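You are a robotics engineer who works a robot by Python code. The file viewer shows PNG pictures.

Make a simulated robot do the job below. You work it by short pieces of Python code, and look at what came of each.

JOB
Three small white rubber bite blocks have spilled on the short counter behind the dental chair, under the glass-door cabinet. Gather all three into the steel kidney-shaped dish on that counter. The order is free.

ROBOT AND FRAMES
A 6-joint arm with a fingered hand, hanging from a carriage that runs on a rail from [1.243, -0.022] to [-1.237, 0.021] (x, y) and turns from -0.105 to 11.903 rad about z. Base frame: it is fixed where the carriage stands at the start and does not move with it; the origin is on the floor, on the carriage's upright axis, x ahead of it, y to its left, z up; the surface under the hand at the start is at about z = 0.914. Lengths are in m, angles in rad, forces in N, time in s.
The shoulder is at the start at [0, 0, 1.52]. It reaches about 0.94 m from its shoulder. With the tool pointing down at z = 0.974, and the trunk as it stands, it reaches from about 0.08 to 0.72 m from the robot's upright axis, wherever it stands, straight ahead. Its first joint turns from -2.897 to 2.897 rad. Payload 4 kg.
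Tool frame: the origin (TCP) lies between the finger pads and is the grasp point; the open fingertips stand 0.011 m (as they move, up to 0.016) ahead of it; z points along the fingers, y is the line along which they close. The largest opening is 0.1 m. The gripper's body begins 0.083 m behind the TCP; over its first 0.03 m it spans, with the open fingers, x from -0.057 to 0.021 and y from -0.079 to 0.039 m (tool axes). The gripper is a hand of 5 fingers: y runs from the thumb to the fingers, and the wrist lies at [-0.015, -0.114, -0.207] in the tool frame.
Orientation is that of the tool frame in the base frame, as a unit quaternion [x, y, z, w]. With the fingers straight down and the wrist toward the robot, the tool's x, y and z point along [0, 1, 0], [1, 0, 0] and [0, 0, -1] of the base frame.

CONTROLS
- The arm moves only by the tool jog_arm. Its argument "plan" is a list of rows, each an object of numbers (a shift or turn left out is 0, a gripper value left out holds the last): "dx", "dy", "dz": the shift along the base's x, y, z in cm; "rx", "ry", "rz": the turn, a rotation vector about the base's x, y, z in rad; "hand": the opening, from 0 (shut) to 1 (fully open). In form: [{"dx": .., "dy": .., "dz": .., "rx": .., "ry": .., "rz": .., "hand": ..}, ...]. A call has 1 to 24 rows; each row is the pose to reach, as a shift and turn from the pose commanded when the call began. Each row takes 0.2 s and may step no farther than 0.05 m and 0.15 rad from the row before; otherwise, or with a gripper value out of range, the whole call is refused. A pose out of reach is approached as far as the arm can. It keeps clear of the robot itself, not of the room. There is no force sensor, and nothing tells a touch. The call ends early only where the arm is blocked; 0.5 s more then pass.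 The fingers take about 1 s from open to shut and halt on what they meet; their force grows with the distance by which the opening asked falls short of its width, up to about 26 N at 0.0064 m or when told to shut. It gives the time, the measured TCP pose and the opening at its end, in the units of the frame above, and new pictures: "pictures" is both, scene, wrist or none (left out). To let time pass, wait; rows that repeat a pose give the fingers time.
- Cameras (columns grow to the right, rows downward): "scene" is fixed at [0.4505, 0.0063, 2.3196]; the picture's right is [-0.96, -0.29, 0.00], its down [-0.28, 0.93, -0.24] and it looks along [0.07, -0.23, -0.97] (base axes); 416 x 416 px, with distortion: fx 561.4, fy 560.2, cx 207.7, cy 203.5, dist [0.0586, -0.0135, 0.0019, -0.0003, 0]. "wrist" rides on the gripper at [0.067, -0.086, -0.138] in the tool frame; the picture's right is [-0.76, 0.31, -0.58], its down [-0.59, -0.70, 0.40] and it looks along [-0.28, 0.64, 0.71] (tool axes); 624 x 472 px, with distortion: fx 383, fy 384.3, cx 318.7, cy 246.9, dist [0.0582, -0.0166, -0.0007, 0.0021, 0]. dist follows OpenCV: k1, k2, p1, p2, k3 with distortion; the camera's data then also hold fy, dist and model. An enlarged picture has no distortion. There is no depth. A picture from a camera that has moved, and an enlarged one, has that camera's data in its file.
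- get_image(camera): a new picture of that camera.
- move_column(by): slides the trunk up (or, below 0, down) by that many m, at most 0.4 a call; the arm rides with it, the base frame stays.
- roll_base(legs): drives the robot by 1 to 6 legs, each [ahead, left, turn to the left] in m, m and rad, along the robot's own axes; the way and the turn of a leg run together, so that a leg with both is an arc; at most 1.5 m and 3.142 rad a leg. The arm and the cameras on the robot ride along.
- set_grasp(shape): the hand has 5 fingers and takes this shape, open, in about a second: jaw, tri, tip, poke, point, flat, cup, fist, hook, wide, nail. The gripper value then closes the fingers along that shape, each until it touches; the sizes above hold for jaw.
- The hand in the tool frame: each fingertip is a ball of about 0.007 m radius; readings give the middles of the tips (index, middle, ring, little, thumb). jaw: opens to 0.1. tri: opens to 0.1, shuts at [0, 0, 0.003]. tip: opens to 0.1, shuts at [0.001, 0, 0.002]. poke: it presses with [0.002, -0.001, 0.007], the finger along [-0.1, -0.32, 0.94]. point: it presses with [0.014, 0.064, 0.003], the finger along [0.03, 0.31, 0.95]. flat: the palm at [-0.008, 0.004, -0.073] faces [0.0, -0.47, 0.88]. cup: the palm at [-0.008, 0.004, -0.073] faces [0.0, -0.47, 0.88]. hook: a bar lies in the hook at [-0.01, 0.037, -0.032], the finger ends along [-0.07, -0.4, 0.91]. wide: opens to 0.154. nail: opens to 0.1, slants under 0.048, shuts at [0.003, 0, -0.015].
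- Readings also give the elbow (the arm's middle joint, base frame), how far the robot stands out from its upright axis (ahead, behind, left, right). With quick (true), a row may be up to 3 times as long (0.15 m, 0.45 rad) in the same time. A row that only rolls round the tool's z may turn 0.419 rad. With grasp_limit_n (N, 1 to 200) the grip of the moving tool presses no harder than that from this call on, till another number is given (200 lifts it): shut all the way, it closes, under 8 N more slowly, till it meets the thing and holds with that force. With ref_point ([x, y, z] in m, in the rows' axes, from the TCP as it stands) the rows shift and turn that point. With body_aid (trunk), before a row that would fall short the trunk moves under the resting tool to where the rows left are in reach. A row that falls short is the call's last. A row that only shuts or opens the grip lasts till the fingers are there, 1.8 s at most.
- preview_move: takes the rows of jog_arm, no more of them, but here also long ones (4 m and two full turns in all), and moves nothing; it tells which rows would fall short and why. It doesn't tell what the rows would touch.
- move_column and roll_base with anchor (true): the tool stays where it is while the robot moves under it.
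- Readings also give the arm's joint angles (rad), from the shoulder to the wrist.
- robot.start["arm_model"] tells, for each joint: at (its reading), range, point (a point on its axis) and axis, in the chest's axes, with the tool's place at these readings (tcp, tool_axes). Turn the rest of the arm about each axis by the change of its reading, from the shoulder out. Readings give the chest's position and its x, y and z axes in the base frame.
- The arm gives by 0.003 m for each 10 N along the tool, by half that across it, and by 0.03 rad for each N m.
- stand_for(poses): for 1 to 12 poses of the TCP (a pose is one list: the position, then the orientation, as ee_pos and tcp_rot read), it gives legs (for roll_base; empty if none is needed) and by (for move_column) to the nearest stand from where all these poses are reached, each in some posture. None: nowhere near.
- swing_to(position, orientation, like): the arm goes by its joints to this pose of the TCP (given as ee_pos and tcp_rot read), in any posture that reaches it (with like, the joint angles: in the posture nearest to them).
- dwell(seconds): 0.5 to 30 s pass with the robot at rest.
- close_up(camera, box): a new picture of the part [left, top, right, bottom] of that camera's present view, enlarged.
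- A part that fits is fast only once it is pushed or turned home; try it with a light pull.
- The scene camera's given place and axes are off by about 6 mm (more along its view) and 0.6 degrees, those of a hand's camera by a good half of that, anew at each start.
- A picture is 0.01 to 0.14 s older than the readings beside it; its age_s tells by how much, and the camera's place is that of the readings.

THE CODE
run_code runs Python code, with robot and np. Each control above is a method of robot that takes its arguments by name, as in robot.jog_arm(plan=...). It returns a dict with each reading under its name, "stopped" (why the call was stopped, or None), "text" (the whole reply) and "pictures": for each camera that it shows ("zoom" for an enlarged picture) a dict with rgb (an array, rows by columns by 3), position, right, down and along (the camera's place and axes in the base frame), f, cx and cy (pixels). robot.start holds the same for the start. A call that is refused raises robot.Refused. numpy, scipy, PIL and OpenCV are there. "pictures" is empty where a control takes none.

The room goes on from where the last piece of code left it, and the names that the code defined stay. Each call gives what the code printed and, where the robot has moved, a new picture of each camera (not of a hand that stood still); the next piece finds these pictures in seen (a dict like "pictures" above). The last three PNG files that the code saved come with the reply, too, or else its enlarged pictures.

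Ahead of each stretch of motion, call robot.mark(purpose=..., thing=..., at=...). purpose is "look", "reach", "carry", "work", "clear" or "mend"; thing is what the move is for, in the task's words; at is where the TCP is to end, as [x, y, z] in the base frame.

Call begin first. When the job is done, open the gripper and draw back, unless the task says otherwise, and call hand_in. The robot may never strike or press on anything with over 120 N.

Request:
begin()

```text
The code runs in /workdir/runs/start0.
clock: 0.0
ee_pos: [0.3304, -0.2101, 0.9809]
tcp_rot: [0.707, 0.707, 0.0, 0.002]
gripper_width: 0.0997
shape: jaw
fingertips: [[0.0054, 0.0554, -0.0001], [-0.011, 0.0574, 0.0042], [-0.0281, 0.0577, 0.0003], [-0.0434, 0.053, -0.0217], [-0.0001, -0.0583, 0.0029]]
joint angles: [1.054, 0.017, 0.0, 1.843, -1.459, -1.018, 0.49]
elbow: [0.0203, -0.0391, 1.1516]
trunk travel left (down, up): [-0.473, 0.127]
robot x, y, heading: [0.0005, -0.0005, -0.002]
stands out: [0.402, 0.097, 0.097, 0.314]
chest position: [-0.0004, 0.0003, 1.5202]
chest axes: [[1.0, 0.0, 0.0], [0.0, 1.0, 0.0], [0.0, 0.0, 1.0]]
at 0 s; pictures: scene, wrist
```

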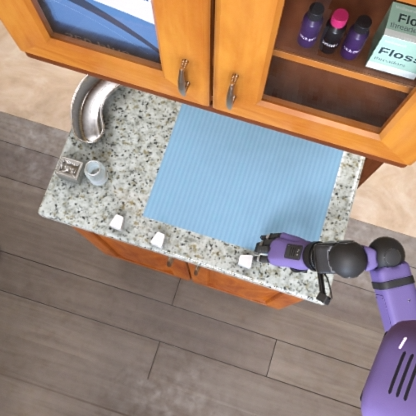

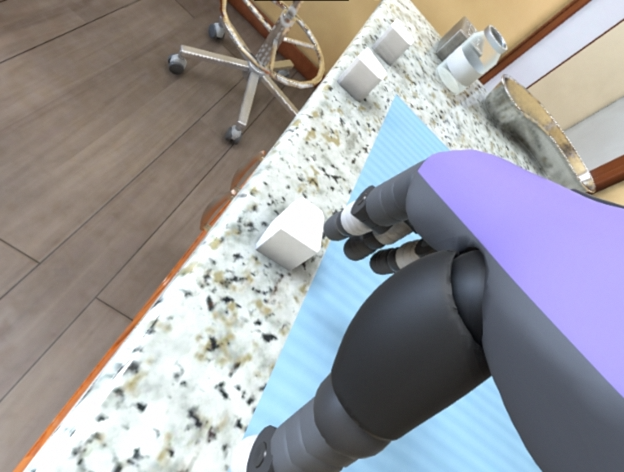

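```python
import pprint
s=robot.start
for k,v in s.items():
    if k not in('pictures',): print(k, v)
for c,p in s['pictures'].items():
    print(c,{k:v for k,v in p.items() if k!='rgb'})
from PIL import Image
z=robot.close_up(camera='scene',box=[30,60,170,200]); print(z.keys(), {k:v for k,v in z['pictures']['zoom'].items() if k!='rgb'})
Z={}
Z['dish']=z['pictures']['zoom']
Z['b23']=robot.close_up(camera='scene',box=[100,190,180,270])['pictures']['zoom']
Z['b1']=robot.close_up(camera='scene',box=[220,220,300,300])['pictures']['zoom']
```

```text
stopped None
text clock: 0.0
ee_pos: [0.3304, -0.2101, 0.9809]
tcp_rot: [0.707, 0.707, 0.0, 0.002]
gripper_width: 0.0997
shape: jaw
fingertips: [[0.0054, 0.0554, -0.0001], [-0.011, 0.0574, 0.0042], [-0.0281, 0.0577, 0.0003], [-0.0434, 0.053, -0.0217], [-0.0001, -0.0583, 0.0029]]
joint angles: [1.054, 0.017, 0.0, 1.843, -1.459, -1.018, 0.49]
elbow: [0.0203, -0.0391, 1.1516]
trunk travel left (down, up): [-0.473, 0.127]
robot x, y, heading: [0.0005, -0.0005, -0.002]
stands out: [0.402, 0.097, 0.097, 0.314]
chest position: [-0.0004, 0.0003, 1.5202]
chest axes: [[1.0, 0.0, 0.0], [0.0, 1.0, 0.0], [0.0, 0.0, 1.0]]
clock 0.0
ee_pos [0.3304, -0.2101, 0.9809]
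tcp_rot [0.707, 0.707, 0.0, 0.002]
gripper_width 0.0997
shape jaw
fingertips [[0.0054, 0.0554, -0.0001], [-0.011, 0.0574, 0.0042], [-0.0281, 0.0577, 0.0003], [-0.0434, 0.053, -0.0217], [-0.0001, -0.0583, 0.0029]]
joint angles [1.054, 0.017, 0.0, 1.843, -1.459, -1.018, 0.49]
elbow [0.0203, -0.0391, 1.1516]
trunk travel left (down, up) [-0.473, 0.127]
robot x, y, heading [0.0005, -0.0005, -0.002]
stands out [0.402, 0.097, 0.097, 0.314]
chest position [-0.0004, 0.0003, 1.5202]
chest axes [[1.0, 0.0, 0.0], [0.0, 1.0, 0.0], [0.0, 0.0, 1.0]]
arm_model {'at': [1.054, 0.01815, 0.0, 1.84307, -1.45997, -1.01665, 0.48956], 'range': [[-2.86234, 2.86234], [-1.15192, 2.16421], [0.0, 0.0], [0.03491, 2.56563], [-1.46608, 1.46608], [-2.00713, 2.00713], [-3.00197, 3.00197]], 'point': [[0.0, 0.0, 0.1028], [0.0, 0.0, 0.0], [0.001, -0.0018, -0.1113], [0.0219, -0.0384, -0.3704], [0.1454, -0.2558, -0.3348], [0.217, -0.2246, -0.3323], [0.2591, -0.2248, -0.3882]], 'axis': [[0.0, 0.0, -1.0], [-0.8694, -0.4941, 0.0], [0.0, 0.0, 0.0], [-0.8694, -0.4941, 0.0], [0.1415, -0.249, -0.9581], [0.3744, -0.8825, 0.2847], [0.6025, -0.0018, -0.7981]], 'slides': [False, False, False, False, False, False, False], 'tcp': [0.3314, -0.2101, -0.5392], 'tool_axes': [[0.0011, 1.0, -0.0015], [1.0, -0.0011, 0.0009], [0.0009, -0.0015, -1.0]]}
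scene {'position': array([0.4505, 0.0063, 2.3196]), 'right': array([-0.9565, -0.2917,  0.    ]), 'down': array([-0.2835,  0.9296, -0.2356]), 'along': array([ 0.0687, -0.2254, -0.9718]), 'f': 561.4, 'cx': 207.7, 'cy': 203.5, 'fy': 560.2, 'dist': array([ 0.0586, -0.0135,  0.0019, -0.0003,  0.    ]), 'model': 'radial', 'age_s': 0.076}
wrist {'position': array([ 0.2437, -0.1436,  1.1181]), 'right': array([ 0.3044, -0.7575,  0.5775]), 'down': array([-0.7035, -0.5875, -0.3999]), 'along': array([ 0.6422, -0.2846, -0.7118]), 'f': 383.0, 'cx': 318.7, 'cy': 246.9, 'fy': 384.3, 'dist': array([ 0.0582, -0.0166, -0.0007,  0.0021,  0.    ]), 'model': 'radial', 'age_s': 0.045}
dict_keys(['stopped', 'text', '2.97 times; it has an f, cx and cy of its own', 'pictures']) {'position': array([0.4505, 0.0063, 2.3196]), 'right': array([-0.9565, -0.2917,  0.    ]), 'down': array([-0.2835,  0.9296, -0.2356]), 'along': array([ 0.0687, -0.2254, -0.9718]), 'f': 1669.0, 'cx': 526.3, 'cy': 426.4, 'age_s': 0.076}
at 0 s; pictures: 002_zoom.png, 003_zoom.png, 004_zoom.png
```

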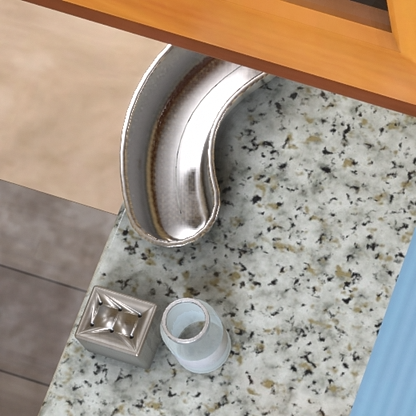

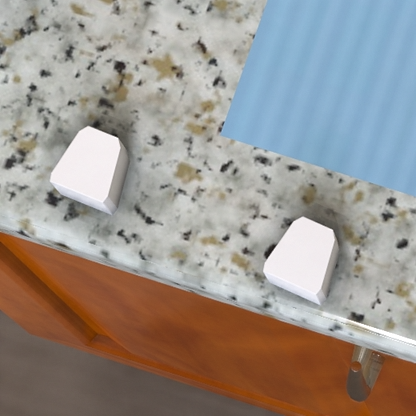

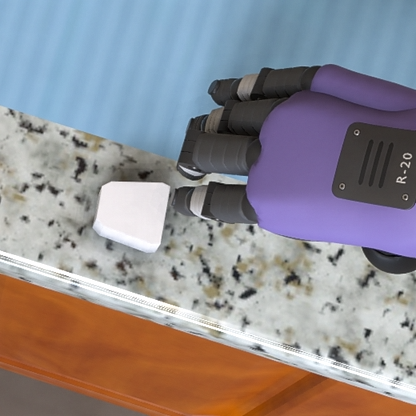

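```python
import cv2
from scipy.spatial.transform import Rotation as Rot
np.set_printoptions(precision=4,suppress=True)
def ray(p,u,v):
    if 'dist' in p and p.get('dist') is not None:
        K=np.array([[p['f'],0,p['cx']],[0,p.get('fy',p['f']),p['cy']],[0,0,1]])
        x,y=cv2.undistortPoints(np.array([[[u,v]]],float),K,np.array(p['dist'],float))[0,0]
    else:
        x=(u-p['cx'])/p['f']; y=(v-p['cy'])/p.get('fy',p['f'])
    d=np.array(p['right'])*x+np.array(p['down'])*y+np.array(p['along'])
    return np.array(p['position']),d/np.linalg.norm(d)
def onz(p,u,v,z):
    o,d=ray(p,u,v); return o+d*(z-o[2])/d[2]
def proj(p,P):
    q=np.array(P)-p['position']; x=q@p['right']/(q@p['along']); y=q@p['down']/(q@p['along'])
    if 'dist' in p:
        k1,k2,p1,p2,k3=p['dist']; r2=x*x+y*y; f=1+k1*r2+k2*r2*r2
        x,y=x*f+2*p1*x*y+p2*(r2+2*x*x), y*f+p1*(r2+2*y*y)+2*p2*x*y
    return np.array([p['f']*x+p['cx'],p.get('fy',p['f'])*y+p['cy']])
def tri(rs):
    A=np.zeros((3,3));b=np.zeros(3)
    for o,d in rs:
        M=np.eye(3)-np.outer(d,d);A+=M;b+=M@o
    X=np.linalg.solve(A,b)
    return X,[np.linalg.norm(np.cross(X-o,d)) for o,d in rs]
S0=s['pictures']['scene'];W0=s['pictures']['wrist']
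for n,(u,v) in dict(b1=(245,261),b2=(158,239),b3=(117,221),dish=(90,115),c1=(39,212),c2=(328,303),m1=(144,215),m2=(182,104),m3=(342,152),bottle=(96,175),box=(70,170)).items():
    print(n,onz(S0,u,v,0.914),onz(S0,u,v,0.94))
Z['w1']=robot.close_up(camera='wrist',box=[230,175,350,295])['pictures']['zoom']
Z['w23']=robot.close_up(camera='wrist',box=[320,0,440,120])['pictures']['zoom']
Z['wd']=robot.close_up(camera='wrist',box=[420,0,624,204])['pictures']['zoom']
for k in Z: print(k,Z[k]['rgb'].shape,Z[k]['f'],Z[k]['cx'],Z[k]['cy'])
```

```text
b1 [ 0.4169 -0.2047  0.914 ] [ 0.4175 -0.2008  0.94  ]
b2 [ 0.6433 -0.1942  0.914 ] [ 0.6397 -0.1905  0.94  ]
b3 [ 0.7579 -0.2082  0.914 ] [ 0.7522 -0.2042  0.94  ]
dish [ 0.9215 -0.4613  0.914 ] [ 0.9128 -0.4526  0.94  ]
c1 [ 0.9554 -0.1729  0.914 ] [ 0.9461 -0.1696  0.94  ]
c2 [ 0.1934 -0.1649  0.914 ] [ 0.1982 -0.1617  0.94  ]
m1 [ 0.6971 -0.2431  0.914 ] [ 0.6925 -0.2385  0.94  ]
m2 [ 0.6964 -0.5635  0.914 ] [ 0.6919 -0.553   0.94  ]
m3 [ 0.2532 -0.5562  0.914 ] [ 0.2568 -0.5458  0.94  ]
bottle [ 0.8502 -0.3082  0.914 ] [ 0.8428 -0.3024  0.94  ]
box [ 0.9192 -0.3013  0.914 ] [ 0.9106 -0.2956  0.94  ]
dish (416, 416, 3) 1669.0 526.3 426.4
b23 (416, 416, 3) 2915.7 558.8 70.4
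b1 (416, 416, 3) 2921.7 -63.9 -86.0
w1 (471, 624, 3) 1511.9 424.9 282.1
w23 (471, 624, 3) 1557.5 66.8 978.6
wd (471, 624, 3) 908.5 -132.1 568.9
at 0 s; pictures: 005_zoom.png, 006_zoom.png, 007_zoom.png
```

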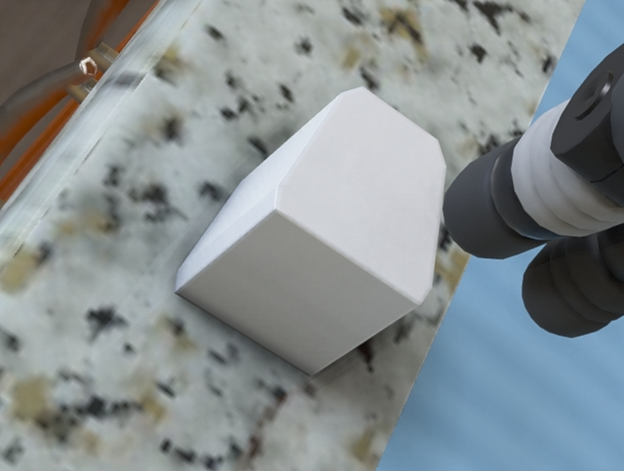

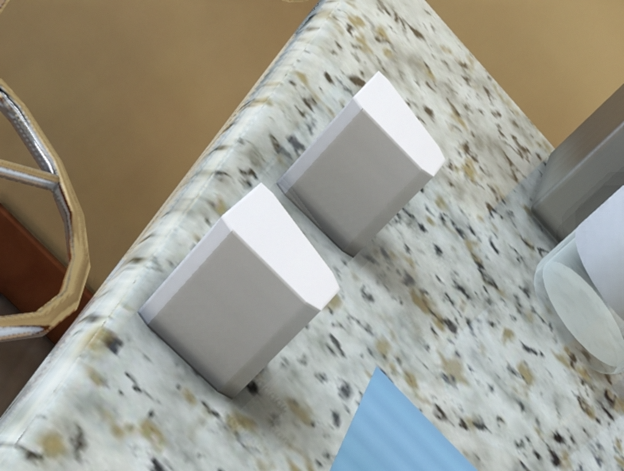

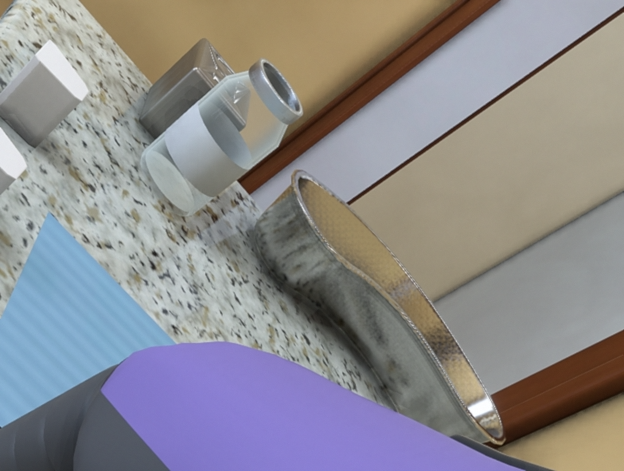

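```python
def height(p,bot,top,z0=0.914):
    B=onz(p,*bot,z0); o,d=ray(p,*top)
    X,e=tri([(o,d),(B,np.array([0,0,1.]))]); return B,X,e
print(height(Z['w1'],(175,292),(275,209)))
print(height(Z['w1'],(312,376),(417,304)))
print(height(Z['w23'],(146,325),(230,228)))
print(height(Z['w23'],(231,398),(315,307)))
print(height(Z['w23'],(283,192),(360,105)))
print(height(Z['w23'],(346,254),(428,173)))
# triangulation
print('b1 corner',tri([ray(Z['w1'],275,209),ray(Z['b1'],158,247)]))
print('b1 corner',tri([ray(Z['w1'],417,304),ray(Z['b1'],170,187)]))
print('mat corner',tri([ray(Z['w23'],379,367),ray(Z['b23'],221,135)]))
def up(p,box,k,name):
    im=Image.fromarray(p['rgb']).crop(box); im=im.resize((im.width*k,im.height*k),Image.BICUBIC); im.save(name)
up(Z['b1'],(80,165,190,275),7,'a.png');up(Z['b23'],(40,110,150,220),7,'b.png');up(Z['b23'],(245,205,355,315),7,'c.png')
```

```text
(array([ 0.3917, -0.1847,  0.914 ]), array([ 0.3917, -0.1849,  0.9464]), [np.float64(0.00016750455246963388), np.float64(0.0001675045524695472)])
(array([ 0.3944, -0.2128,  0.914 ]), array([ 0.3944, -0.2128,  0.9458]), [np.float64(5.151530224005835e-05), np.float64(5.151530224000914e-05)])
(array([ 0.6216, -0.174 ,  0.914 ]), array([ 0.6216, -0.1739,  0.947 ]), [np.float64(0.00010697889491000819), np.float64(0.00010697889491004518)])
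(array([ 0.6246, -0.2028,  0.914 ]), array([ 0.6247, -0.2023,  0.9466]), [np.float64(0.0004555352776262475), np.float64(0.00045553527762622596)])
(array([ 0.7376, -0.1878,  0.914 ]), array([ 0.7376, -0.1877,  0.9471]), [np.float64(5.182989261626457e-05), np.float64(5.182989261625704e-05)])
(array([ 0.7387, -0.2147,  0.914 ]), array([ 0.7387, -0.2151,  0.9476]), [np.float64(0.00040304445624365237), np.float64(0.0004030444562436356)])
b1 corner (array([ 0.4004, -0.1887,  0.9363]), [np.float64(0.0011509817103599802), np.float64(0.0011509817103599346)])
b1 corner (array([ 0.403 , -0.2179,  0.9359]), [np.float64(0.0011974803601205674), np.float64(0.0011974803601205613)])
mat corner (array([ 0.6998, -0.2396,  0.9137]), [np.float64(0.0001850830045617821), np.float64(0.0001850830045616966)])
at 0 s; pictures: a.png, b.png, c.png
```

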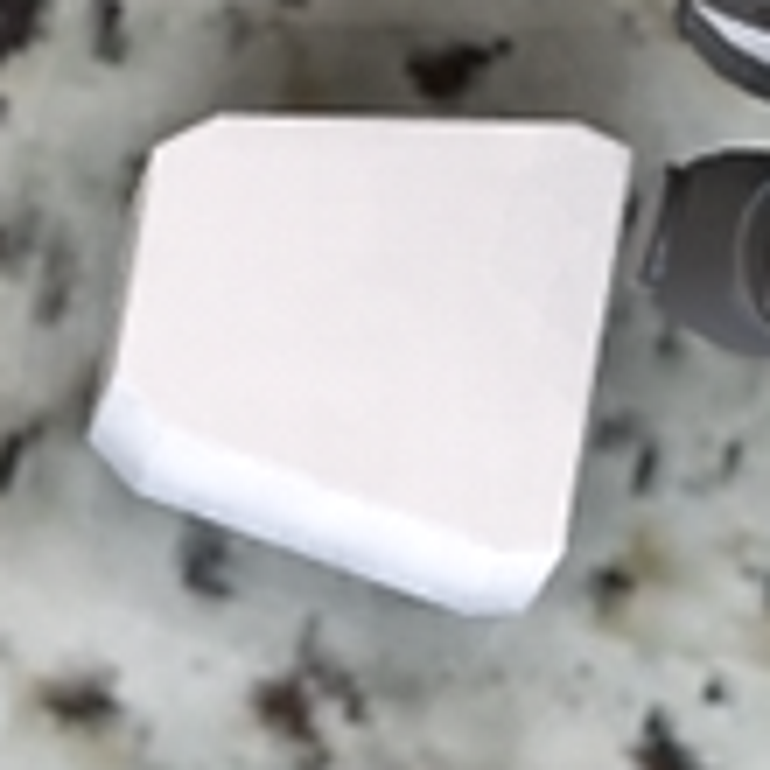

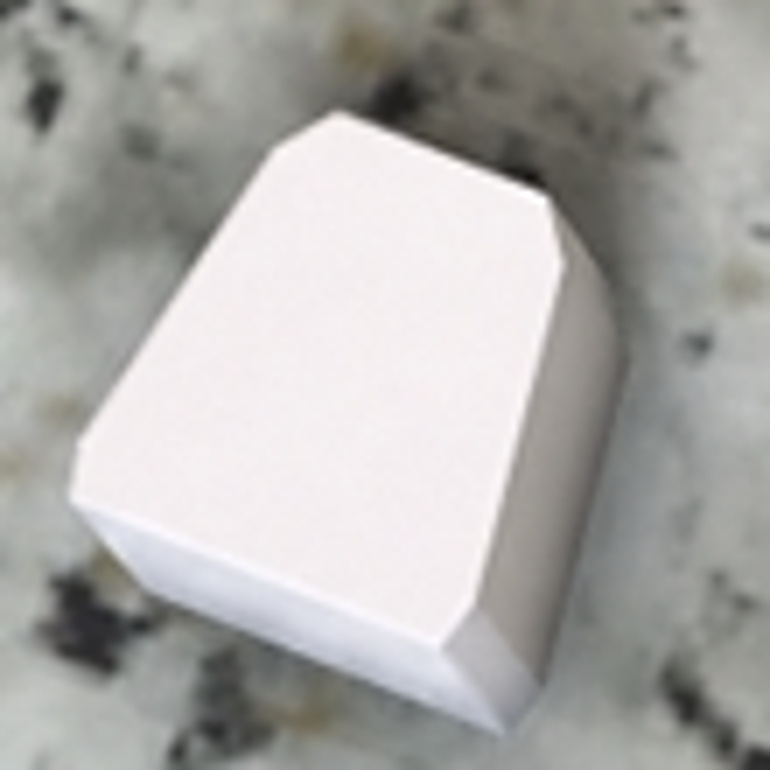

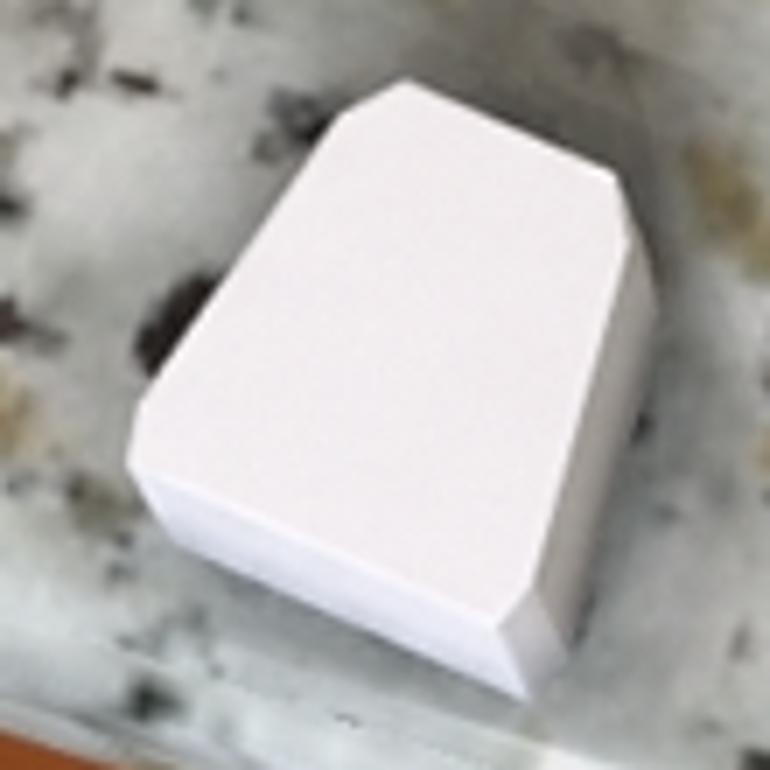

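```python
from scipy.optimize import least_squares
def un(pts,off): return [((x+.5)/7-.5+off[0],(y+.5)/7-.5+off[1]) for x,y in pts]
# order: wide face A, chamfer A, narrow chamfer A, narrow face A, narrow face B, ... wide face B ; counter-clockwise/whatever
sc1=un([(565,548),(510,552),(165,425),(120,385),(155,150),(218,115),(582,124),(630,152)],(80,165))
sc3=un([(70,497),(79,443),(275,150),(337,110),(548,198),(563,262),(475,603),(442,647)],(40,110))
sc2=un([(128,462),(138,405),(342,115),(406,78),(615,175),(628,240),(531,582),(497,623)],(245,205))
wr1=[(275,209),(279,183),(340,95),(362,86),(438,140),(446,165),(432,285),(417,304)]
for nm,pp,cam in(('sc1',sc1,Z['b1']),('sc2',sc2,Z['b23']),('sc3',sc3,Z['b23']),('wr1',wr1,Z['w1'])):
    P=np.array([onz(cam,*q,0.944) for q in pp]); print(nm,P.mean(0),np.linalg.norm(P-np.roll(P,-1,0),axis=1))
    ax=(P[3]+P[4]-P[0]-P[7])/2; print('  axis',ax,np.linalg.norm(ax),np.degrees(np.arctan2(ax[1],ax[0])))
Z['w2']=robot.close_up(camera='wrist',box=[330,42,400,104])['pictures']['zoom']
Z['w3']=robot.close_up(camera='wrist',box=[360,10,430,72])['pictures']['zoom']
Z['hand']=robot.close_up(camera='scene',box=[240,200,416,376])['pictures']['zoom']
```

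```text
sc1 [ 0.4173 -0.2028  0.944 ] [0.0037 0.0247 0.004  0.0162 0.0049 0.0246 0.0037 0.0273]
  axis [0.0313 0.0037 0.    ] 0.0314907380990197 6.756198411544331
sc2 [ 0.6385 -0.1915  0.944 ] [0.004  0.0242 0.005  0.0159 0.0046 0.0244 0.0036 0.0277]
  axis [-0.004  -0.0313  0.    ] 0.03157976170793895 -97.23115197547651
sc3 [ 0.7509 -0.2036  0.944 ] [0.0038 0.0242 0.005  0.016  0.0047 0.0245 0.0038 0.028 ]
  axis [-0.0026 -0.0315  0.    ] 0.03163666936264939 -94.80482367592802
wr1 [ 0.4116 -0.1982  0.944 ] [0.0049 0.0238 0.0056 0.0164 0.0048 0.0247 0.0053 0.0279]
  axis [0.0331 0.0028 0.    ] 0.03316609922864095 4.759318255692874
at 0 s; pictures: 008_zoom.png, 009_zoom.png, 010_zoom.png
```

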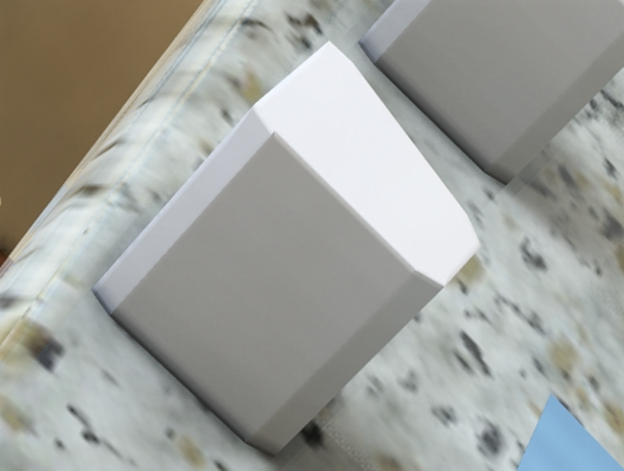

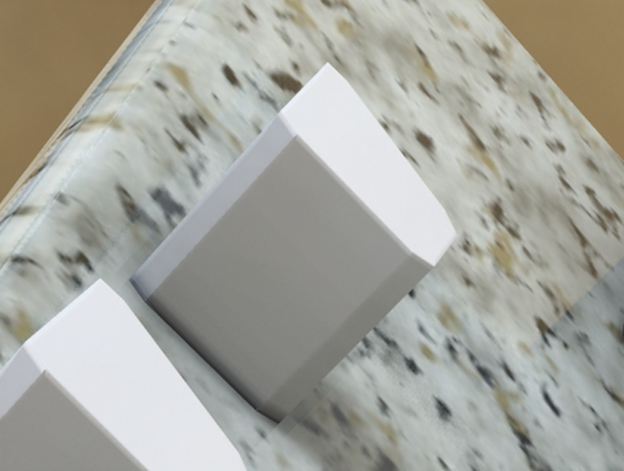

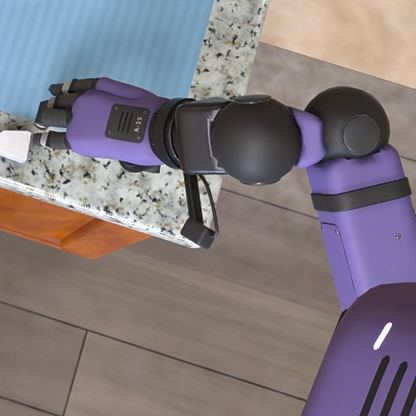

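```python
def corr(p,c,Rtool=None):
    q=dict(p); R=Rot.from_rotvec(c[3:]).as_matrix()
    q['position']=np.array(p['position'])+c[:3]
    for k in('right','down','along'): q[k]=R@np.array(p[k])
    return q
def shape(d):
    L,w0,w1,w2,w3,c0,c1=d[:7]
    pts=[(-L/2,w0),(-L/2+c0,w1),(L/2-c1,w2),(L/2,w3)]
    return np.array(pts+[(x,-y) for x,y in pts[::-1]])
def corners(b,d,z):
    c,s_=np.cos(b[2]),np.sin(b[2]); P=shape(d)@np.array([[c,s_],[-s_,c]])+b[:2]
    return np.c_[P,np.full(8,z)]
R0=Rot.from_quat(s['tcp_rot']).as_matrix(); tips=np.array(s['ee_pos'])+np.array(s['fingertips'])@R0.T
obs=[]
for i in range(8):
    obs+= [('s',Z['b1'],0,i,1,sc1[i],.5),('s',Z['b23'],1,i,1,sc2[i],.5),('s',Z['b23'],2,i,1,sc3[i],.5),('w',Z['w1'],0,i,1,wr1[i],2)]
obs+=[('w',Z['w1'],0,0,0,(175,292),2),('w',Z['w1'],0,7,0,(312,376),2)]
obs+=[('w',Z['w2'],1,7,1,(254,107),2),('w',Z['w2'],1,6,1,(274,132),2),('w',Z['w2'],1,5,1,(415,270),2),('w',Z['w2'],1,4,1,(443,287),2),('w',Z['w2'],1,3,1,(480,247),2),('w',Z['w2'],1,0,1,(330,41),2),('w',Z['w2'],1,7,0,(93,289),2),('w',Z['w2'],1,6,0,(111,315),2),('w',Z['w2'],1,4,0,(274,456),3)]
obs+=[('w',Z['w3'],2,7,1,(279,112),2),('w',Z['w3'],2,6,1,(297,135),2),('w',Z['w3'],2,5,1,(409,250),2),('w',Z['w3'],2,4,1,(433,266),2),('w',Z['w3'],2,3,1,(458,236),2),('w',Z['w3'],2,0,1,(328,62),2),('w',Z['w3'],2,7,0,(131,280),2),('w',Z['w3'],2,6,0,(146,301),2),('w',Z['w3'],2,4,0,(279,422),3)]
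def res(x):
    cs,cw=x[:6],x[6:12]; B=x[12:21].reshape(3,3); d=x[21:28]; z0,h=x[28:30]; M=x[30:33]
    r=list(cs[:3]/[.005,.005,.008])+list(cs[3:]/.008)+list(cw[:3]/.003)+list(cw[3:]/.005)+[(z0-.914)/.003]
    for c,cam,bi,i,top,uv,sg in obs:
        r+=list((proj(corr(cam,cs if c=='s' else cw),corners(B[bi],d,z0+h*top)[i])-uv)/sg)
    r+=list((proj(corr(Z['b1'],cs),tips[0])-(186,201))/3)+list((proj(corr(Z['w1'],cw),tips[0])-(497,207))/8)
    r+=list((proj(corr(Z['b23'],cs),M)-(221,135))/1)+list((proj(corr(Z['w23'],cw),M)-(379,367))/2)+[(M[2]-z0-.001)/.001]
    return np.array(r)
x0=np.r_[np.zeros(12),.414,-.2,.1,.638,-.19,-1.7,.75,-.2,-1.65,.032,.014,.016,.011,.008,.003,.004,.914,.032,.7,-.24,.914]
f=least_squares(res,x0,x_scale=.001); x=f.x
print(f.cost, x[:6],x[6:12],x[12:21].reshape(3,3),np.degrees(x[14:21:3]),x[21:28],x[28:33],sep='\n')
sd=np.sqrt(np.diag(np.linalg.inv(f.jac.T@f.jac))); print(sd[12:21],sd[28:30])
print(f.fun)
cs,cw=x[:6],x[6:12];B=x[12:21].reshape(3,3)
print(proj(Z['b1'],tips[0]),proj(Z['w1'],tips[0]))
```

```text
21.154457546302464
[-0.0012  0.0011  0.0019  0.0017  0.0049 -0.0086]
[ 0.0015 -0.0017 -0.0005 -0.004   0.0072  0.0026]
[[ 0.4077 -0.1987  0.1032]
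 [ 0.6286 -0.1891 -1.7052]
 [ 0.7406 -0.2021 -1.6665]]
[  5.9103 -97.6997 -95.4806]
[0.0316 0.0138 0.0148 0.0108 0.008  0.0038 0.0039]
[ 0.9147  0.0324  0.6893 -0.2382  0.9153]
[0.0012 0.0009 0.0055 0.002  0.0014 0.0057 0.0025 0.0018 0.0059] [0.0016 0.0002]
[-0.2431  0.2261  0.2412  0.2158  0.6113 -1.07    0.5067 -0.5617 -0.1533
 -0.7956  1.4434  0.5214  0.2194 -0.1274  0.6137 -0.0479 -0.3025  0.0234
  0.3515  0.3155 -0.3622 -1.0285  0.5584  0.2936 -0.0591  0.2808 -0.1305
 -0.6491  1.7013  0.6009  1.4034  0.3036 -0.2478  0.416  -0.3424  0.5158
 -1.0237 -0.9127 -1.6807 -0.5357  0.2802 -0.176   0.5479 -0.5604 -0.0225
  0.6236 -0.7696  0.2322 -0.4346  0.2404 -0.2866 -0.4994 -0.2574  0.9199
  0.8592 -0.011   0.4002 -0.1721  0.3959 -0.7023  0.0768 -0.7927  0.0013
  0.3847 -0.2173 -0.058  -0.4538 -0.608   1.0774  0.6709 -1.0452 -0.4301
  0.8541 -0.8143 -0.0466  1.673  -0.716   0.5165  0.063  -0.2319 -0.5687
  0.5442 -0.8997 -0.1479 -0.1702  0.2838  0.0839  0.1631 -0.0847  0.1847
 -0.5896 -0.685   0.7832  0.1638  0.5398 -0.0606 -0.0408  0.2567  0.1632
  0.4027  0.0626 -0.6211 -0.3783  1.2006  0.8695  0.0744  0.1824 -0.6826
 -0.6541 -0.5838  0.5467 -0.2554 -0.0889 -0.1436 -0.1184  0.2643  0.2307
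  0.13   -0.5452 -0.1842 -0.2368  0.2263 -0.3061 -0.1874 -0.4151 -0.3289]
[204.4667 213.0304] [501.5057 213.8785]
at 0 s; pictures: none, as the robot has not moved
```

```python
Z['dish2']=robot.close_up(camera='scene',box=[55,65,135,145])['pictures']['zoom']
Z['wd2']=robot.close_up(camera='wrist',box=[470,65,624,205])['pictures']['zoom']
Z['top']=robot.close_up(camera='scene',box=[0,0,416,416])['pictures']['zoom']
up(Z['dish2'],(0,0,416,416),2,'a.png');up(Z['wd2'],(0,0,624,471),2,'b.png');up(S0,(0,0,416,260),3,'c.png')
```

```text
at 0 s; pictures: a.png, b.png, c.png
```

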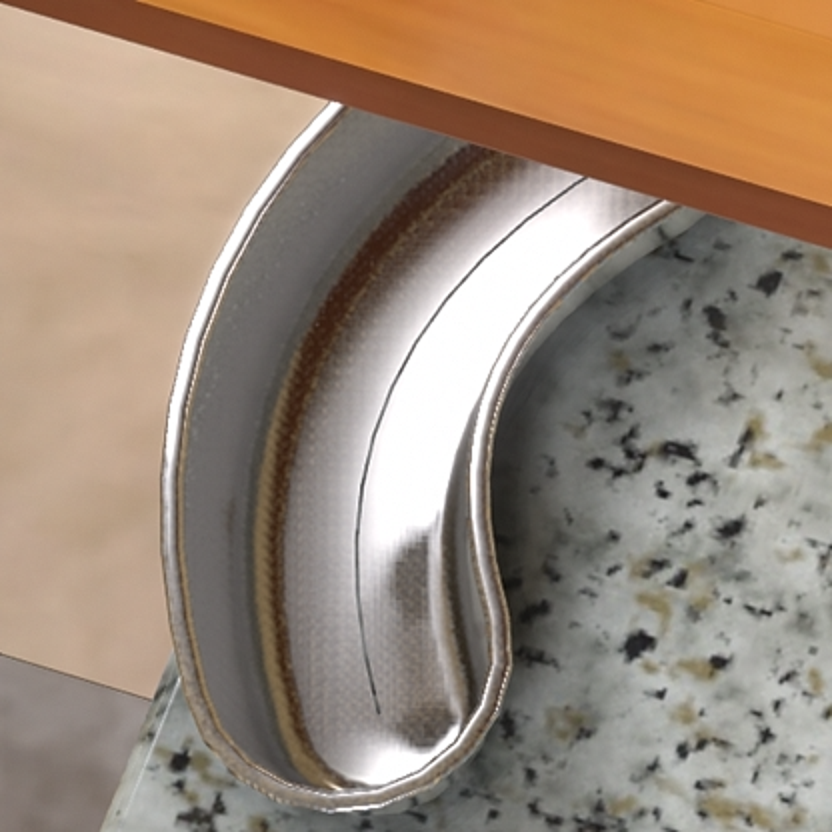

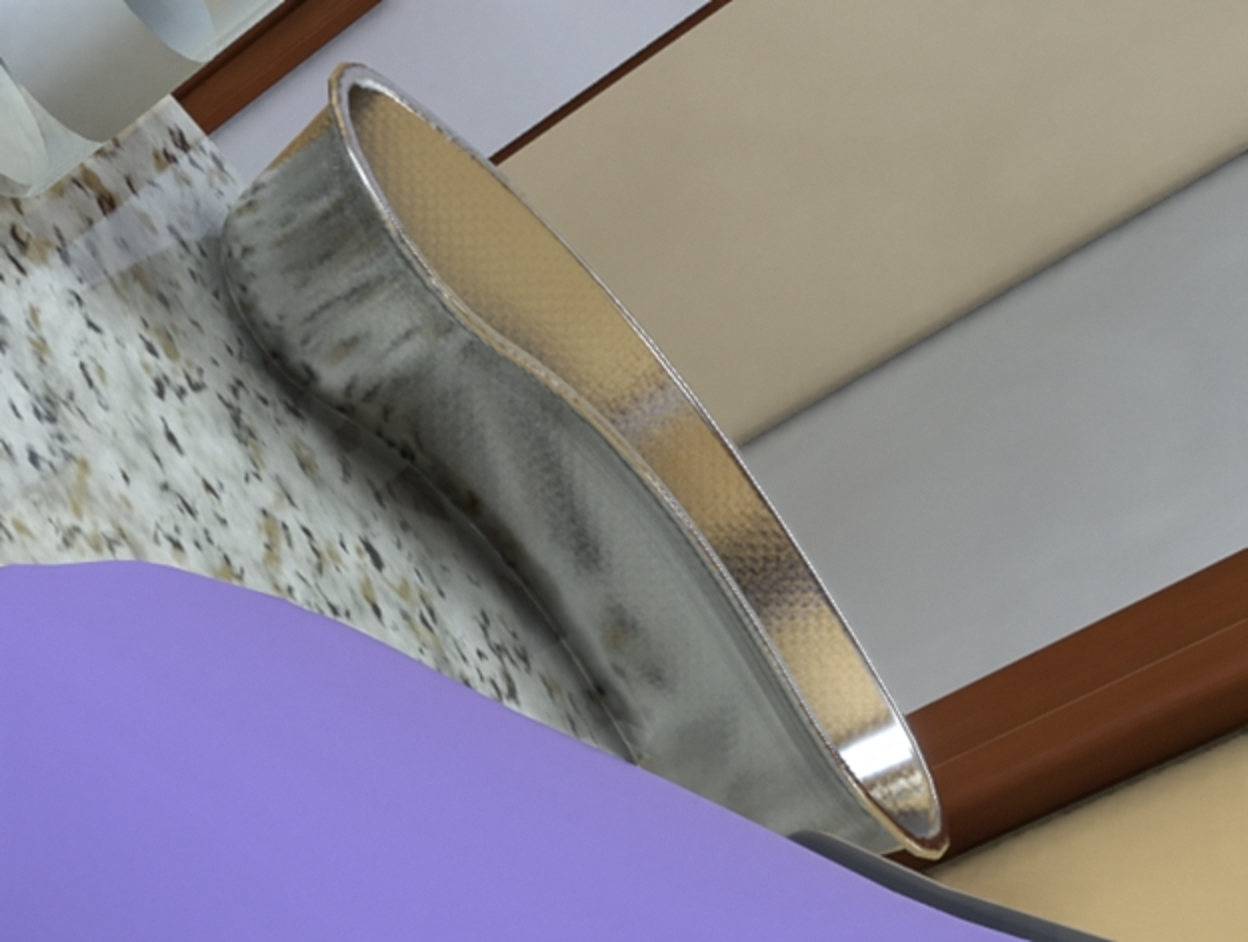

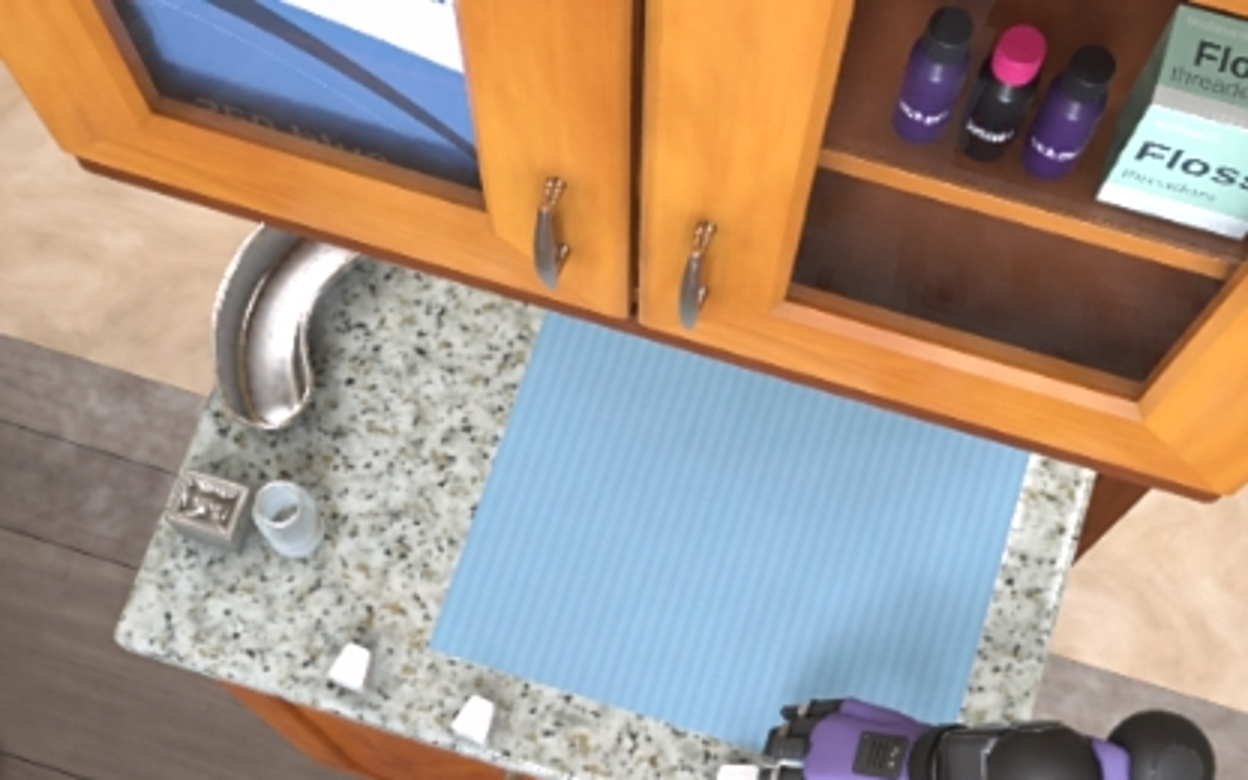

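```python
rim_s=np.array([(335,105),(280,170),(235,240),(200,310),(178,400),(170,480),(172,570),(185,660),(205,725),(245,775),(300,800),(350,803),(410,785),(465,745),(495,695),(503,640),(492,570),(481,500),(484,430),(502,370),(540,310),(600,252),(665,205)])/2
rim_w=np.array([(345,68),(338,100),(355,160),(395,230),(445,295),(495,340),(560,387),(620,445),(690,525),(750,615),(800,705),(850,780),(900,835),(932,853),(942,825),(925,770),(880,680),(820,580),(745,460),(680,378),(600,283),(520,195),(450,135),(390,88)])/2
Ds=corr(Z['dish2'],cs);Dw=corr(Z['wd2'],cw)
def segd(P,Q):
    out=[]
    for p in P:
        a=Q;b=np.roll(Q,-1,0);t=np.clip(((p-a)*(b-a)).sum(1)/((b-a)**2).sum(1),0,1)
        out.append(np.linalg.norm(a+t[:,None]*(b-a)-p,axis=1).min())
    return np.array(out)
for z in np.arange(.95,.985,.003):
    P=np.array([proj(Dw,onz(Ds,*q,z)) for q in rim_s]); print(round(z,3),segd(P,rim_w).mean())
for z in(1.25,1.3,1.37,1.42):
    Sc=corr(S0,cs); print(z,onz(Sc,78/3,165/3,z),onz(Sc,1215/3,502/3,z),onz(Sc,635/3,333/3,z))
for q in[(115,640),(215,392),(1095,470),(985,912),(545,312),(1030,455)]: print(q,onz(Sc,q[0]/3,q[1]/3,.914))
print('bottle top',tri([ray(corr(Z['dish'],cs),185,320),ray(corr(Z['wd'],cw),277,89)]))
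print('box top',tri([ray(corr(Z['dish'],cs),115,320),ray(corr(Z['wd'],cw),226,80)]))
```

```text
0.95 8.921065053251562
0.953 2.5893233610011874
0.956 3.827329179558955
0.959 10.33396432430345
0.962 16.60885650140227
0.965 20.412573691612213
0.968 21.481605490114944
0.971 21.568794068378548
0.974 24.251463051953618
0.977 28.76955484591386
0.98 35.21542381972195
0.983 42.54712639250046
1.25 [ 0.9687 -0.4371  1.25  ] [ 0.1635 -0.4221  1.25  ] [ 0.565  -0.4286  1.25  ]
1.3 [ 0.9445 -0.4164  1.3   ] [ 0.1769 -0.4021  1.3   ] [ 0.5596 -0.4083  1.3   ]
1.37 [ 0.9105 -0.3873  1.37  ] [ 0.1955 -0.374   1.37  ] [ 0.5521 -0.3798  1.37  ]
1.42 [ 0.8863 -0.3666  1.42  ] [ 0.2089 -0.354   1.42  ] [ 0.5467 -0.3595  1.42  ]
(115, 640) [ 0.9458 -0.1698  0.914 ]
(215, 392) [ 0.9406 -0.4055  0.914 ]
(1095, 470) [ 0.1795 -0.5561  0.914 ]
(985, 912) [ 0.182  -0.1573  0.914 ]
(545, 312) [ 0.6843 -0.5617  0.914 ]
(1030, 455) [ 0.2369 -0.5536  0.914 ]
bottle top (array([ 0.832 , -0.3055,  0.9913]), [np.float64(0.0003297630781151362), np.float64(0.0003297630781150474)])
box top (array([ 0.8982, -0.2968,  0.9594]), [np.float64(0.00039222490032430165), np.float64(0.00039222490032418537)])
at 0 s; pictures: none, as the robot has not moved
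```

```python
RS=np.array([onz(Ds,*q,.954) for q in rim_s]);RW=np.array([onz(Dw,*q,.954) for q in rim_w])
print(RS[:,:2].round(3).tolist());print(RW[:,:2].round(3).tolist())
mid=np.array([onz(Ds,q[0]/2,q[1]/2,.917) for q in [(380,712),(362,610),(357,520),(375,430),(420,335),(490,250),(585,178)]]);print(mid)
fl=np.array([onz(Ds,q[0]/2,q[1]/2,.918) for q in [(480,160),(400,230),(325,330),(290,430),(278,540),(285,660),(320,760),(350,785),(440,700),(435,600),(440,520)]]);print(fl)
from PIL import ImageDraw
def plan(name,extra=[]):
    im=Image.new('RGB',(900,1000),'white');d=ImageDraw.Draw(im)
    T=lambda p:((p[0]-.6)*2000+20,(-.15-p[1])*2000)
    for xx in np.arange(.6,1.01,.05): d.line([T((xx,-.15)),T((xx,-.65))],fill='#ddd');d.text(T((xx,-.15)),'%.2f'%xx,fill='k' and 'black')
    for yy in np.arange(-.65,-.14,.05): d.line([T((.6,yy)),T((1,yy))],fill='#ddd');d.text(T((.59,yy)),'%.2f'%yy,fill='black')
    d.line([T(p) for p in RS],fill='red',width=2);d.line([T(p) for p in np.r_[RW,RW[:1]]],fill='blue',width=2)
    d.line([T(p) for p in mid],fill='green');d.line([T(p) for p in fl],fill='gray')
    for b in list(B[1:])+extra: d.polygon([T(p) for p in corners(b,x[21:28],0)],outline='black')
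    d.ellipse([T((.812,-.285)),T((.852,-.325))],outline='cyan');d.rectangle([T((.875,-.275)),T((.92,-.32))],outline='cyan')
    im.save(name)
plan('a.png')
print(robot.preview_move.__doc__)
```

```text
[[0.94, -0.552], [0.947, -0.532], [0.952, -0.51], [0.954, -0.49], [0.951, -0.465], [0.946, -0.444], [0.937, -0.422], [0.926, -0.4], [0.915, -0.385], [0.902, -0.376], [0.886, -0.374], [0.874, -0.376], [0.862, -0.385], [0.852, -0.399], [0.849, -0.413], [0.852, -0.428], [0.861, -0.444], [0.869, -0.461], [0.875, -0.479], [0.876, -0.496], [0.872, -0.514], [0.862, -0.533], [0.851, -0.55]]
[[0.906, -0.377], [0.885, -0.375], [0.865, -0.382], [0.854, -0.396], [0.85, -0.414], [0.856, -0.432], [0.869, -0.458], [0.874, -0.481], [0.875, -0.51], [0.863, -0.533], [0.846, -0.55], [0.837, -0.569], [0.838, -0.59], [0.847, -0.606], [0.868, -0.615], [0.888, -0.613], [0.91, -0.597], [0.928, -0.574], [0.948, -0.543], [0.951, -0.515], [0.952, -0.48], [0.949, -0.447], [0.936, -0.418], [0.923, -0.394]]
[[ 0.8866 -0.4121  0.917 ]
 [ 0.9001 -0.4369  0.917 ]
 [ 0.9095 -0.4598  0.917 ]
 [ 0.9132 -0.4845  0.917 ]
 [ 0.9107 -0.5127  0.917 ]
 [ 0.9011 -0.5404  0.917 ]
 [ 0.884  -0.5666  0.917 ]]
[[ 0.9116 -0.5632  0.918 ]
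 [ 0.925  -0.5386  0.918 ]
 [ 0.9344 -0.5067  0.918 ]
 [ 0.9338 -0.4779  0.918 ]
 [ 0.9267 -0.4485  0.918 ]
 [ 0.9141 -0.4182  0.918 ]
 [ 0.8966 -0.3952  0.918 ]
 [ 0.8871 -0.3911  0.918 ]
 [ 0.8727 -0.4192  0.918 ]
 [ 0.8828 -0.4445  0.918 ]
 [ 0.8888 -0.4655  0.918 ]]
None
at 0 s; pictures: a.png
```

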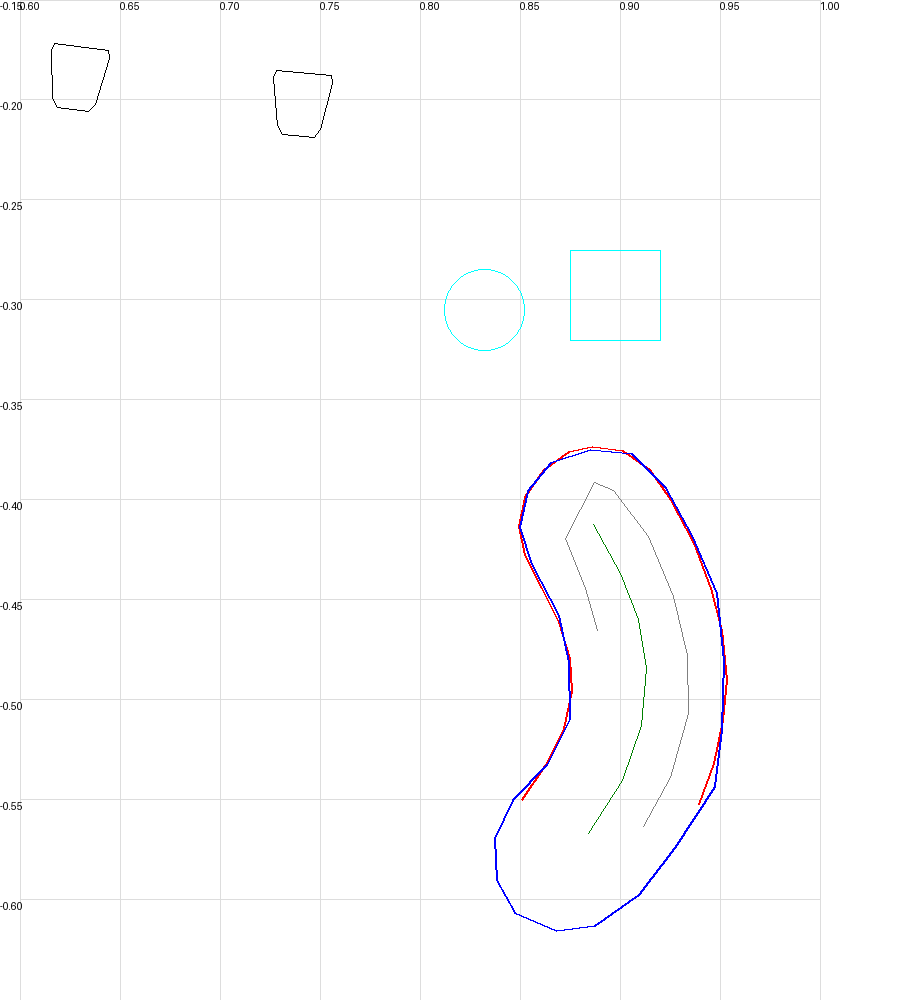

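```python
AM=s['arm_model'];at=np.array(AM['at']);pts=np.array(AM['point']);axs=np.array(AM['axis']);rng=np.array(AM['range'])
print(np.array(AM['tool_axes']))
def fk(q,chest):
    R=np.eye(3);t=np.zeros(3);P=[];A=[]
    for i in range(7):
        P.append(R@pts[i]+t+chest);A.append(R@axs[i])
        if i==2: continue
        Ri=Rot.from_rotvec(axs[i]/np.linalg.norm(axs[i])*(q[i]-at[i])).as_matrix()
        t=R@(pts[i]-Ri@pts[i])+t;R=R@Ri
    return R@np.array(AM['tcp'])+t+chest,R@np.array(AM['tool_axes']).T,np.array(P),np.array(A)
def Rdown(yaw,tilt=0):
    y=np.array([np.cos(yaw),np.sin(yaw),0]);z=np.array([0,0,-1.]);R=np.c_[np.cross(y,z),y,z]
    return R@Rot.from_rotvec([-tilt,0,0]).as_matrix()
idx=[0,1,3,4,5,6]
def ik(p,R,chest,q0):
    def r(v):
        q=np.zeros(7);q[idx]=v;pp,RR,_,_=fk(q,chest)
        return np.r_[pp-p,.2*Rot.from_matrix(RR@R.T).as_rotvec()]
    f=least_squares(r,np.clip(q0[idx],rng[idx,0]+1e-4,rng[idx,1]-1e-4),bounds=(rng[idx,0],rng[idx,1]));q=np.zeros(7);q[idx]=f.x
    return q,np.linalg.norm(f.fun)
D=np.radians
q,e=ik(np.array([.4077,-.1987,.935]),Rdown(D(6)),np.array([0,0,1.52]),at);print('b1',q,e)
T={'far':([.897,-.547,.94],-118),'farup':([.897,-.547,.99],-118),'mid':([.913,-.49,.94],-90),'near':([.897,-.433,.94],-62),'b2':([.6286,-.189,.935],-97.7),'b3':([.7406,-.202,.935],-95.5)}
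for cx in(.5,.6,.7,.8,.9):
    ch=np.array([cx,-.0175*cx,1.52]);print('cx',cx)
    for n,(p,yw) in T.items():
        best=None
        for q1 in(.8,1.5,2.3):
            q0=at.copy();q0[0]=q1;q0[4]=0;q0[6]=0
            q,e=ik(np.array(p),Rdown(D(yw)),ch,q0)
            if best is None or e<best[1]-1e-5:best=(q,e)
        q,e=best;_,_,P,A=fk(q,ch)
        print(' ',n,q.round(2),round(e,4),'elb',P[3].round(2),'j5',P[4].round(2),'j6',P[5].round(2))
print(onz(Sc,0,337/3,0),onz(Sc,205/3,392/3,0))
```

```text
[[ 0.0011  1.     -0.0015]
 [ 1.     -0.0011  0.0009]
 [ 0.0009 -0.0015 -1.    ]]
b1 [ 0.8337  0.0997  0.      1.5572 -1.0389 -0.9724  0.1235] 6.086508674181808e-10
cx 0.5
  far [ 0.71  0.95  0.    0.13  0.76 -0.65  0.73] 0.0268 elb [ 0.75 -0.22  1.33] j5 [ 0.9  -0.35  1.18] j6 [ 0.9  -0.42  1.16]
  farup [ 0.69  1.03  0.    0.1   0.86 -0.72  0.64] 0.0122 elb [ 0.76 -0.22  1.36] j5 [ 0.92 -0.36  1.22] j6 [ 0.92 -0.43  1.2 ]
  mid [ 0.64  0.61  0.    0.78  0.77 -0.81  0.21] 0.0 elb [ 0.7  -0.16  1.24] j5 [ 0.89 -0.3   1.16] j6 [ 0.9  -0.38  1.15]
  near [ 0.73  0.29  0.    1.31  0.37 -0.95 -0.02] 0.0 elb [ 0.61 -0.1   1.18] j5 [ 0.79 -0.27  1.14] j6 [ 0.83 -0.34  1.15]
  b2 [ 0.07 -0.51  0.    2.07  1.47 -0.97  0.15] 0.0246 elb [0.35 0.   1.18] j5 [ 0.6  -0.02  1.14] j6 [ 0.6  -0.09  1.14]
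  b3 [ 0.08 -0.23  0.    1.87  1.47 -0.95  0.06] 0.0304 elb [ 0.45 -0.    1.15] j5 [ 0.7  -0.02  1.13] j6 [ 0.7  -0.1   1.13]
cx 0.6
  far [ 0.78  0.71  0.    0.59  0.98 -0.81  0.38] 0.0 elb [ 0.79 -0.2   1.26] j5 [ 0.95 -0.36  1.16] j6 [ 0.94 -0.44  1.15]
  farup [ 0.77  0.69  0.    0.79  1.18 -0.9   0.13] 0.0 elb [ 0.79 -0.2   1.26] j5 [ 0.97 -0.37  1.2 ] j6 [ 0.94 -0.44  1.2 ]
  mid [ 0.77  0.35  0.    1.21  0.8  -0.92  0.  ] 0.0 elb [ 0.72 -0.12  1.18] j5 [ 0.9  -0.3   1.15] j6 [ 0.9  -0.38  1.15]
  near [ 0.93  0.09  0.    1.57  0.18 -1.02 -0.03] 0.0 elb [ 0.64 -0.07  1.15] j5 [ 0.8  -0.27  1.14] j6 [ 0.83 -0.34  1.15]
  b2 [-0.01 -0.75  0.    2.16  1.47 -0.96  0.29] 0.0103 elb [ 0.38 -0.01  1.22] j5 [ 0.62 -0.01  1.15] j6 [ 0.62 -0.09  1.14]
  b3 [ 0.1  -0.47  0.    2.05  1.47 -0.95  0.08] 0.0184 elb [0.47 0.   1.17] j5 [ 0.72 -0.02  1.14] j6 [ 0.72 -0.1   1.14]
cx 0.7
  far [ 0.92  0.46  0.    1.04  1.06 -0.89  0.1 ] 0.0 elb [ 0.82 -0.17  1.2 ] j5 [ 0.97 -0.37  1.15] j6 [ 0.94 -0.44  1.15]
  farup [ 0.91  0.49  0.    1.17  1.26 -0.96 -0.14] 0.0 elb [ 0.83 -0.18  1.21] j5 [ 0.98 -0.37  1.19] j6 [ 0.94 -0.44  1.2 ]
  mid [ 0.95  0.17  0.    1.48  0.68 -0.99 -0.08] 0.0 elb [ 0.76 -0.09  1.16] j5 [ 0.9  -0.3   1.14] j6 [ 0.9  -0.38  1.15]
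  near [ 1.23 -0.04  0.    1.72 -0.18 -1.04  0.03] 0.0 elb [ 0.71 -0.03  1.15] j5 [ 0.79 -0.27  1.14] j6 [ 0.83 -0.34  1.15]
  b2 [ 2.86 -0.71  0.    2.18 -0.95 -0.92 -0.23] 0.0173 elb [0.9  0.05 1.21] j5 [ 0.67 -0.02  1.15] j6 [ 0.64 -0.09  1.15]
  b3 [ 0.01 -0.71  0.    2.15  1.47 -0.93  0.24] 0.0025 elb [ 0.49 -0.01  1.21] j5 [ 0.73 -0.01  1.14] j6 [ 0.74 -0.09  1.14]
cx 0.8
  far [ 1.11  0.31  0.    1.29  0.97 -0.94 -0.03] 0.0 elb [ 0.87 -0.15  1.18] j5 [ 0.98 -0.37  1.15] j6 [ 0.94 -0.44  1.15]
  farup [ 1.09  0.34  0.    1.41  1.2  -1.01 -0.29] 0.0 elb [ 0.87 -0.16  1.18] j5 [ 0.99 -0.38  1.19] j6 [ 0.94 -0.44  1.2 ]
  mid [ 1.22  0.03  0.    1.64  0.4  -1.02 -0.07] 0.0 elb [ 0.82 -0.06  1.15] j5 [ 0.9  -0.3   1.14] j6 [ 0.9  -0.38  1.15]
  near [ 1.62 -0.08  0.    1.77 -0.64 -1.02  0.12] 0.0 elb [ 0.8  -0.02  1.15] j5 [ 0.79 -0.27  1.14] j6 [ 0.83 -0.34  1.15]
  b2 [ 2.86 -0.47  0.    2.08 -0.98 -1.04 -0.14] 0.0399 elb [0.93 0.02 1.17] j5 [ 0.69 -0.05  1.15] j6 [ 0.66 -0.12  1.15]
  b3 [ 2.86 -0.69  0.    2.17 -1.03 -0.91 -0.19] 0.0104 elb [1.   0.04 1.21] j5 [ 0.77 -0.02  1.15] j6 [ 0.75 -0.1   1.14]
cx 0.9
  far [ 1.36  0.21  0.    1.43  0.76 -0.97 -0.07] 0.0 elb [ 0.92 -0.13  1.16] j5 [ 0.98 -0.37  1.14] j6 [ 0.94 -0.44  1.15]
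  farup [ 1.33  0.25  0.    1.55  1.   -1.07 -0.31] 0.0 elb [ 0.93 -0.14  1.17] j5 [ 0.99 -0.38  1.19] j6 [ 0.94 -0.44  1.2 ]
  mid [ 1.58 -0.02  0.    1.7  -0.01 -1.04  0.  ] 0.0 elb [ 0.9  -0.05  1.15] j5 [ 0.9  -0.3   1.14] j6 [ 0.9  -0.38  1.15]
  near [ 1.99 -0.01  0.    1.71 -1.06 -0.99  0.18] 0.0 elb [ 0.89 -0.05  1.15] j5 [ 0.78 -0.28  1.14] j6 [ 0.83 -0.34  1.15]
  b2 [ 2.86 -0.24  0.    1.92 -0.93 -1.12 -0.17] 0.0596 elb [ 0.95 -0.    1.15] j5 [ 0.71 -0.07  1.14] j6 [ 0.68 -0.14  1.15]
  b3 [ 2.86 -0.44  0.    2.07 -1.1  -1.04 -0.07] 0.0335 elb [1.02 0.02 1.17] j5 [ 0.78 -0.05  1.15] j6 [ 0.76 -0.13  1.15]
[ 1.5858 -0.6645  0.    ] [ 1.2735 -0.6694  0.    ]
at 0 s; pictures: none, as the robot has not moved
```

```python
robot.mark(purpose='reach',thing='first white bite block',at=[0.408,-0.199,0.937])
r=robot.set_grasp(shape='tip');print(r['text'])
```

```text
clock: 0.9
ee_pos: [0.3304, -0.2101, 0.981]
tcp_rot: [0.707, 0.707, 0.0, 0.002]
gripper_width: 0.0997
shape: tip
fingertips: [[0.0008, 0.0552, -0.0012], [-0.009, -0.0109, -0.0297], [-0.0248, -0.0155, -0.0354], [-0.0351, -0.0121, -0.0411], [-0.0001, -0.0583, 0.0029]]
joint angles: [1.054, 0.017, 0.0, 1.843, -1.459, -1.018, 0.49]
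elbow: [0.0203, -0.0391, 1.1516]
trunk travel left (down, up): [-0.473, 0.127]
robot x, y, heading: [0.0005, -0.0005, -0.002]
stands out: [0.396, 0.097, 0.097, 0.314]
chest position: [-0.0004, 0.0003, 1.5202]
chest axes: [[1.0, 0.0, 0.0], [0.0, 1.0, 0.0], [0.0, 0.0, 1.0]]
at 1 s; pictures: scene, wrist
```

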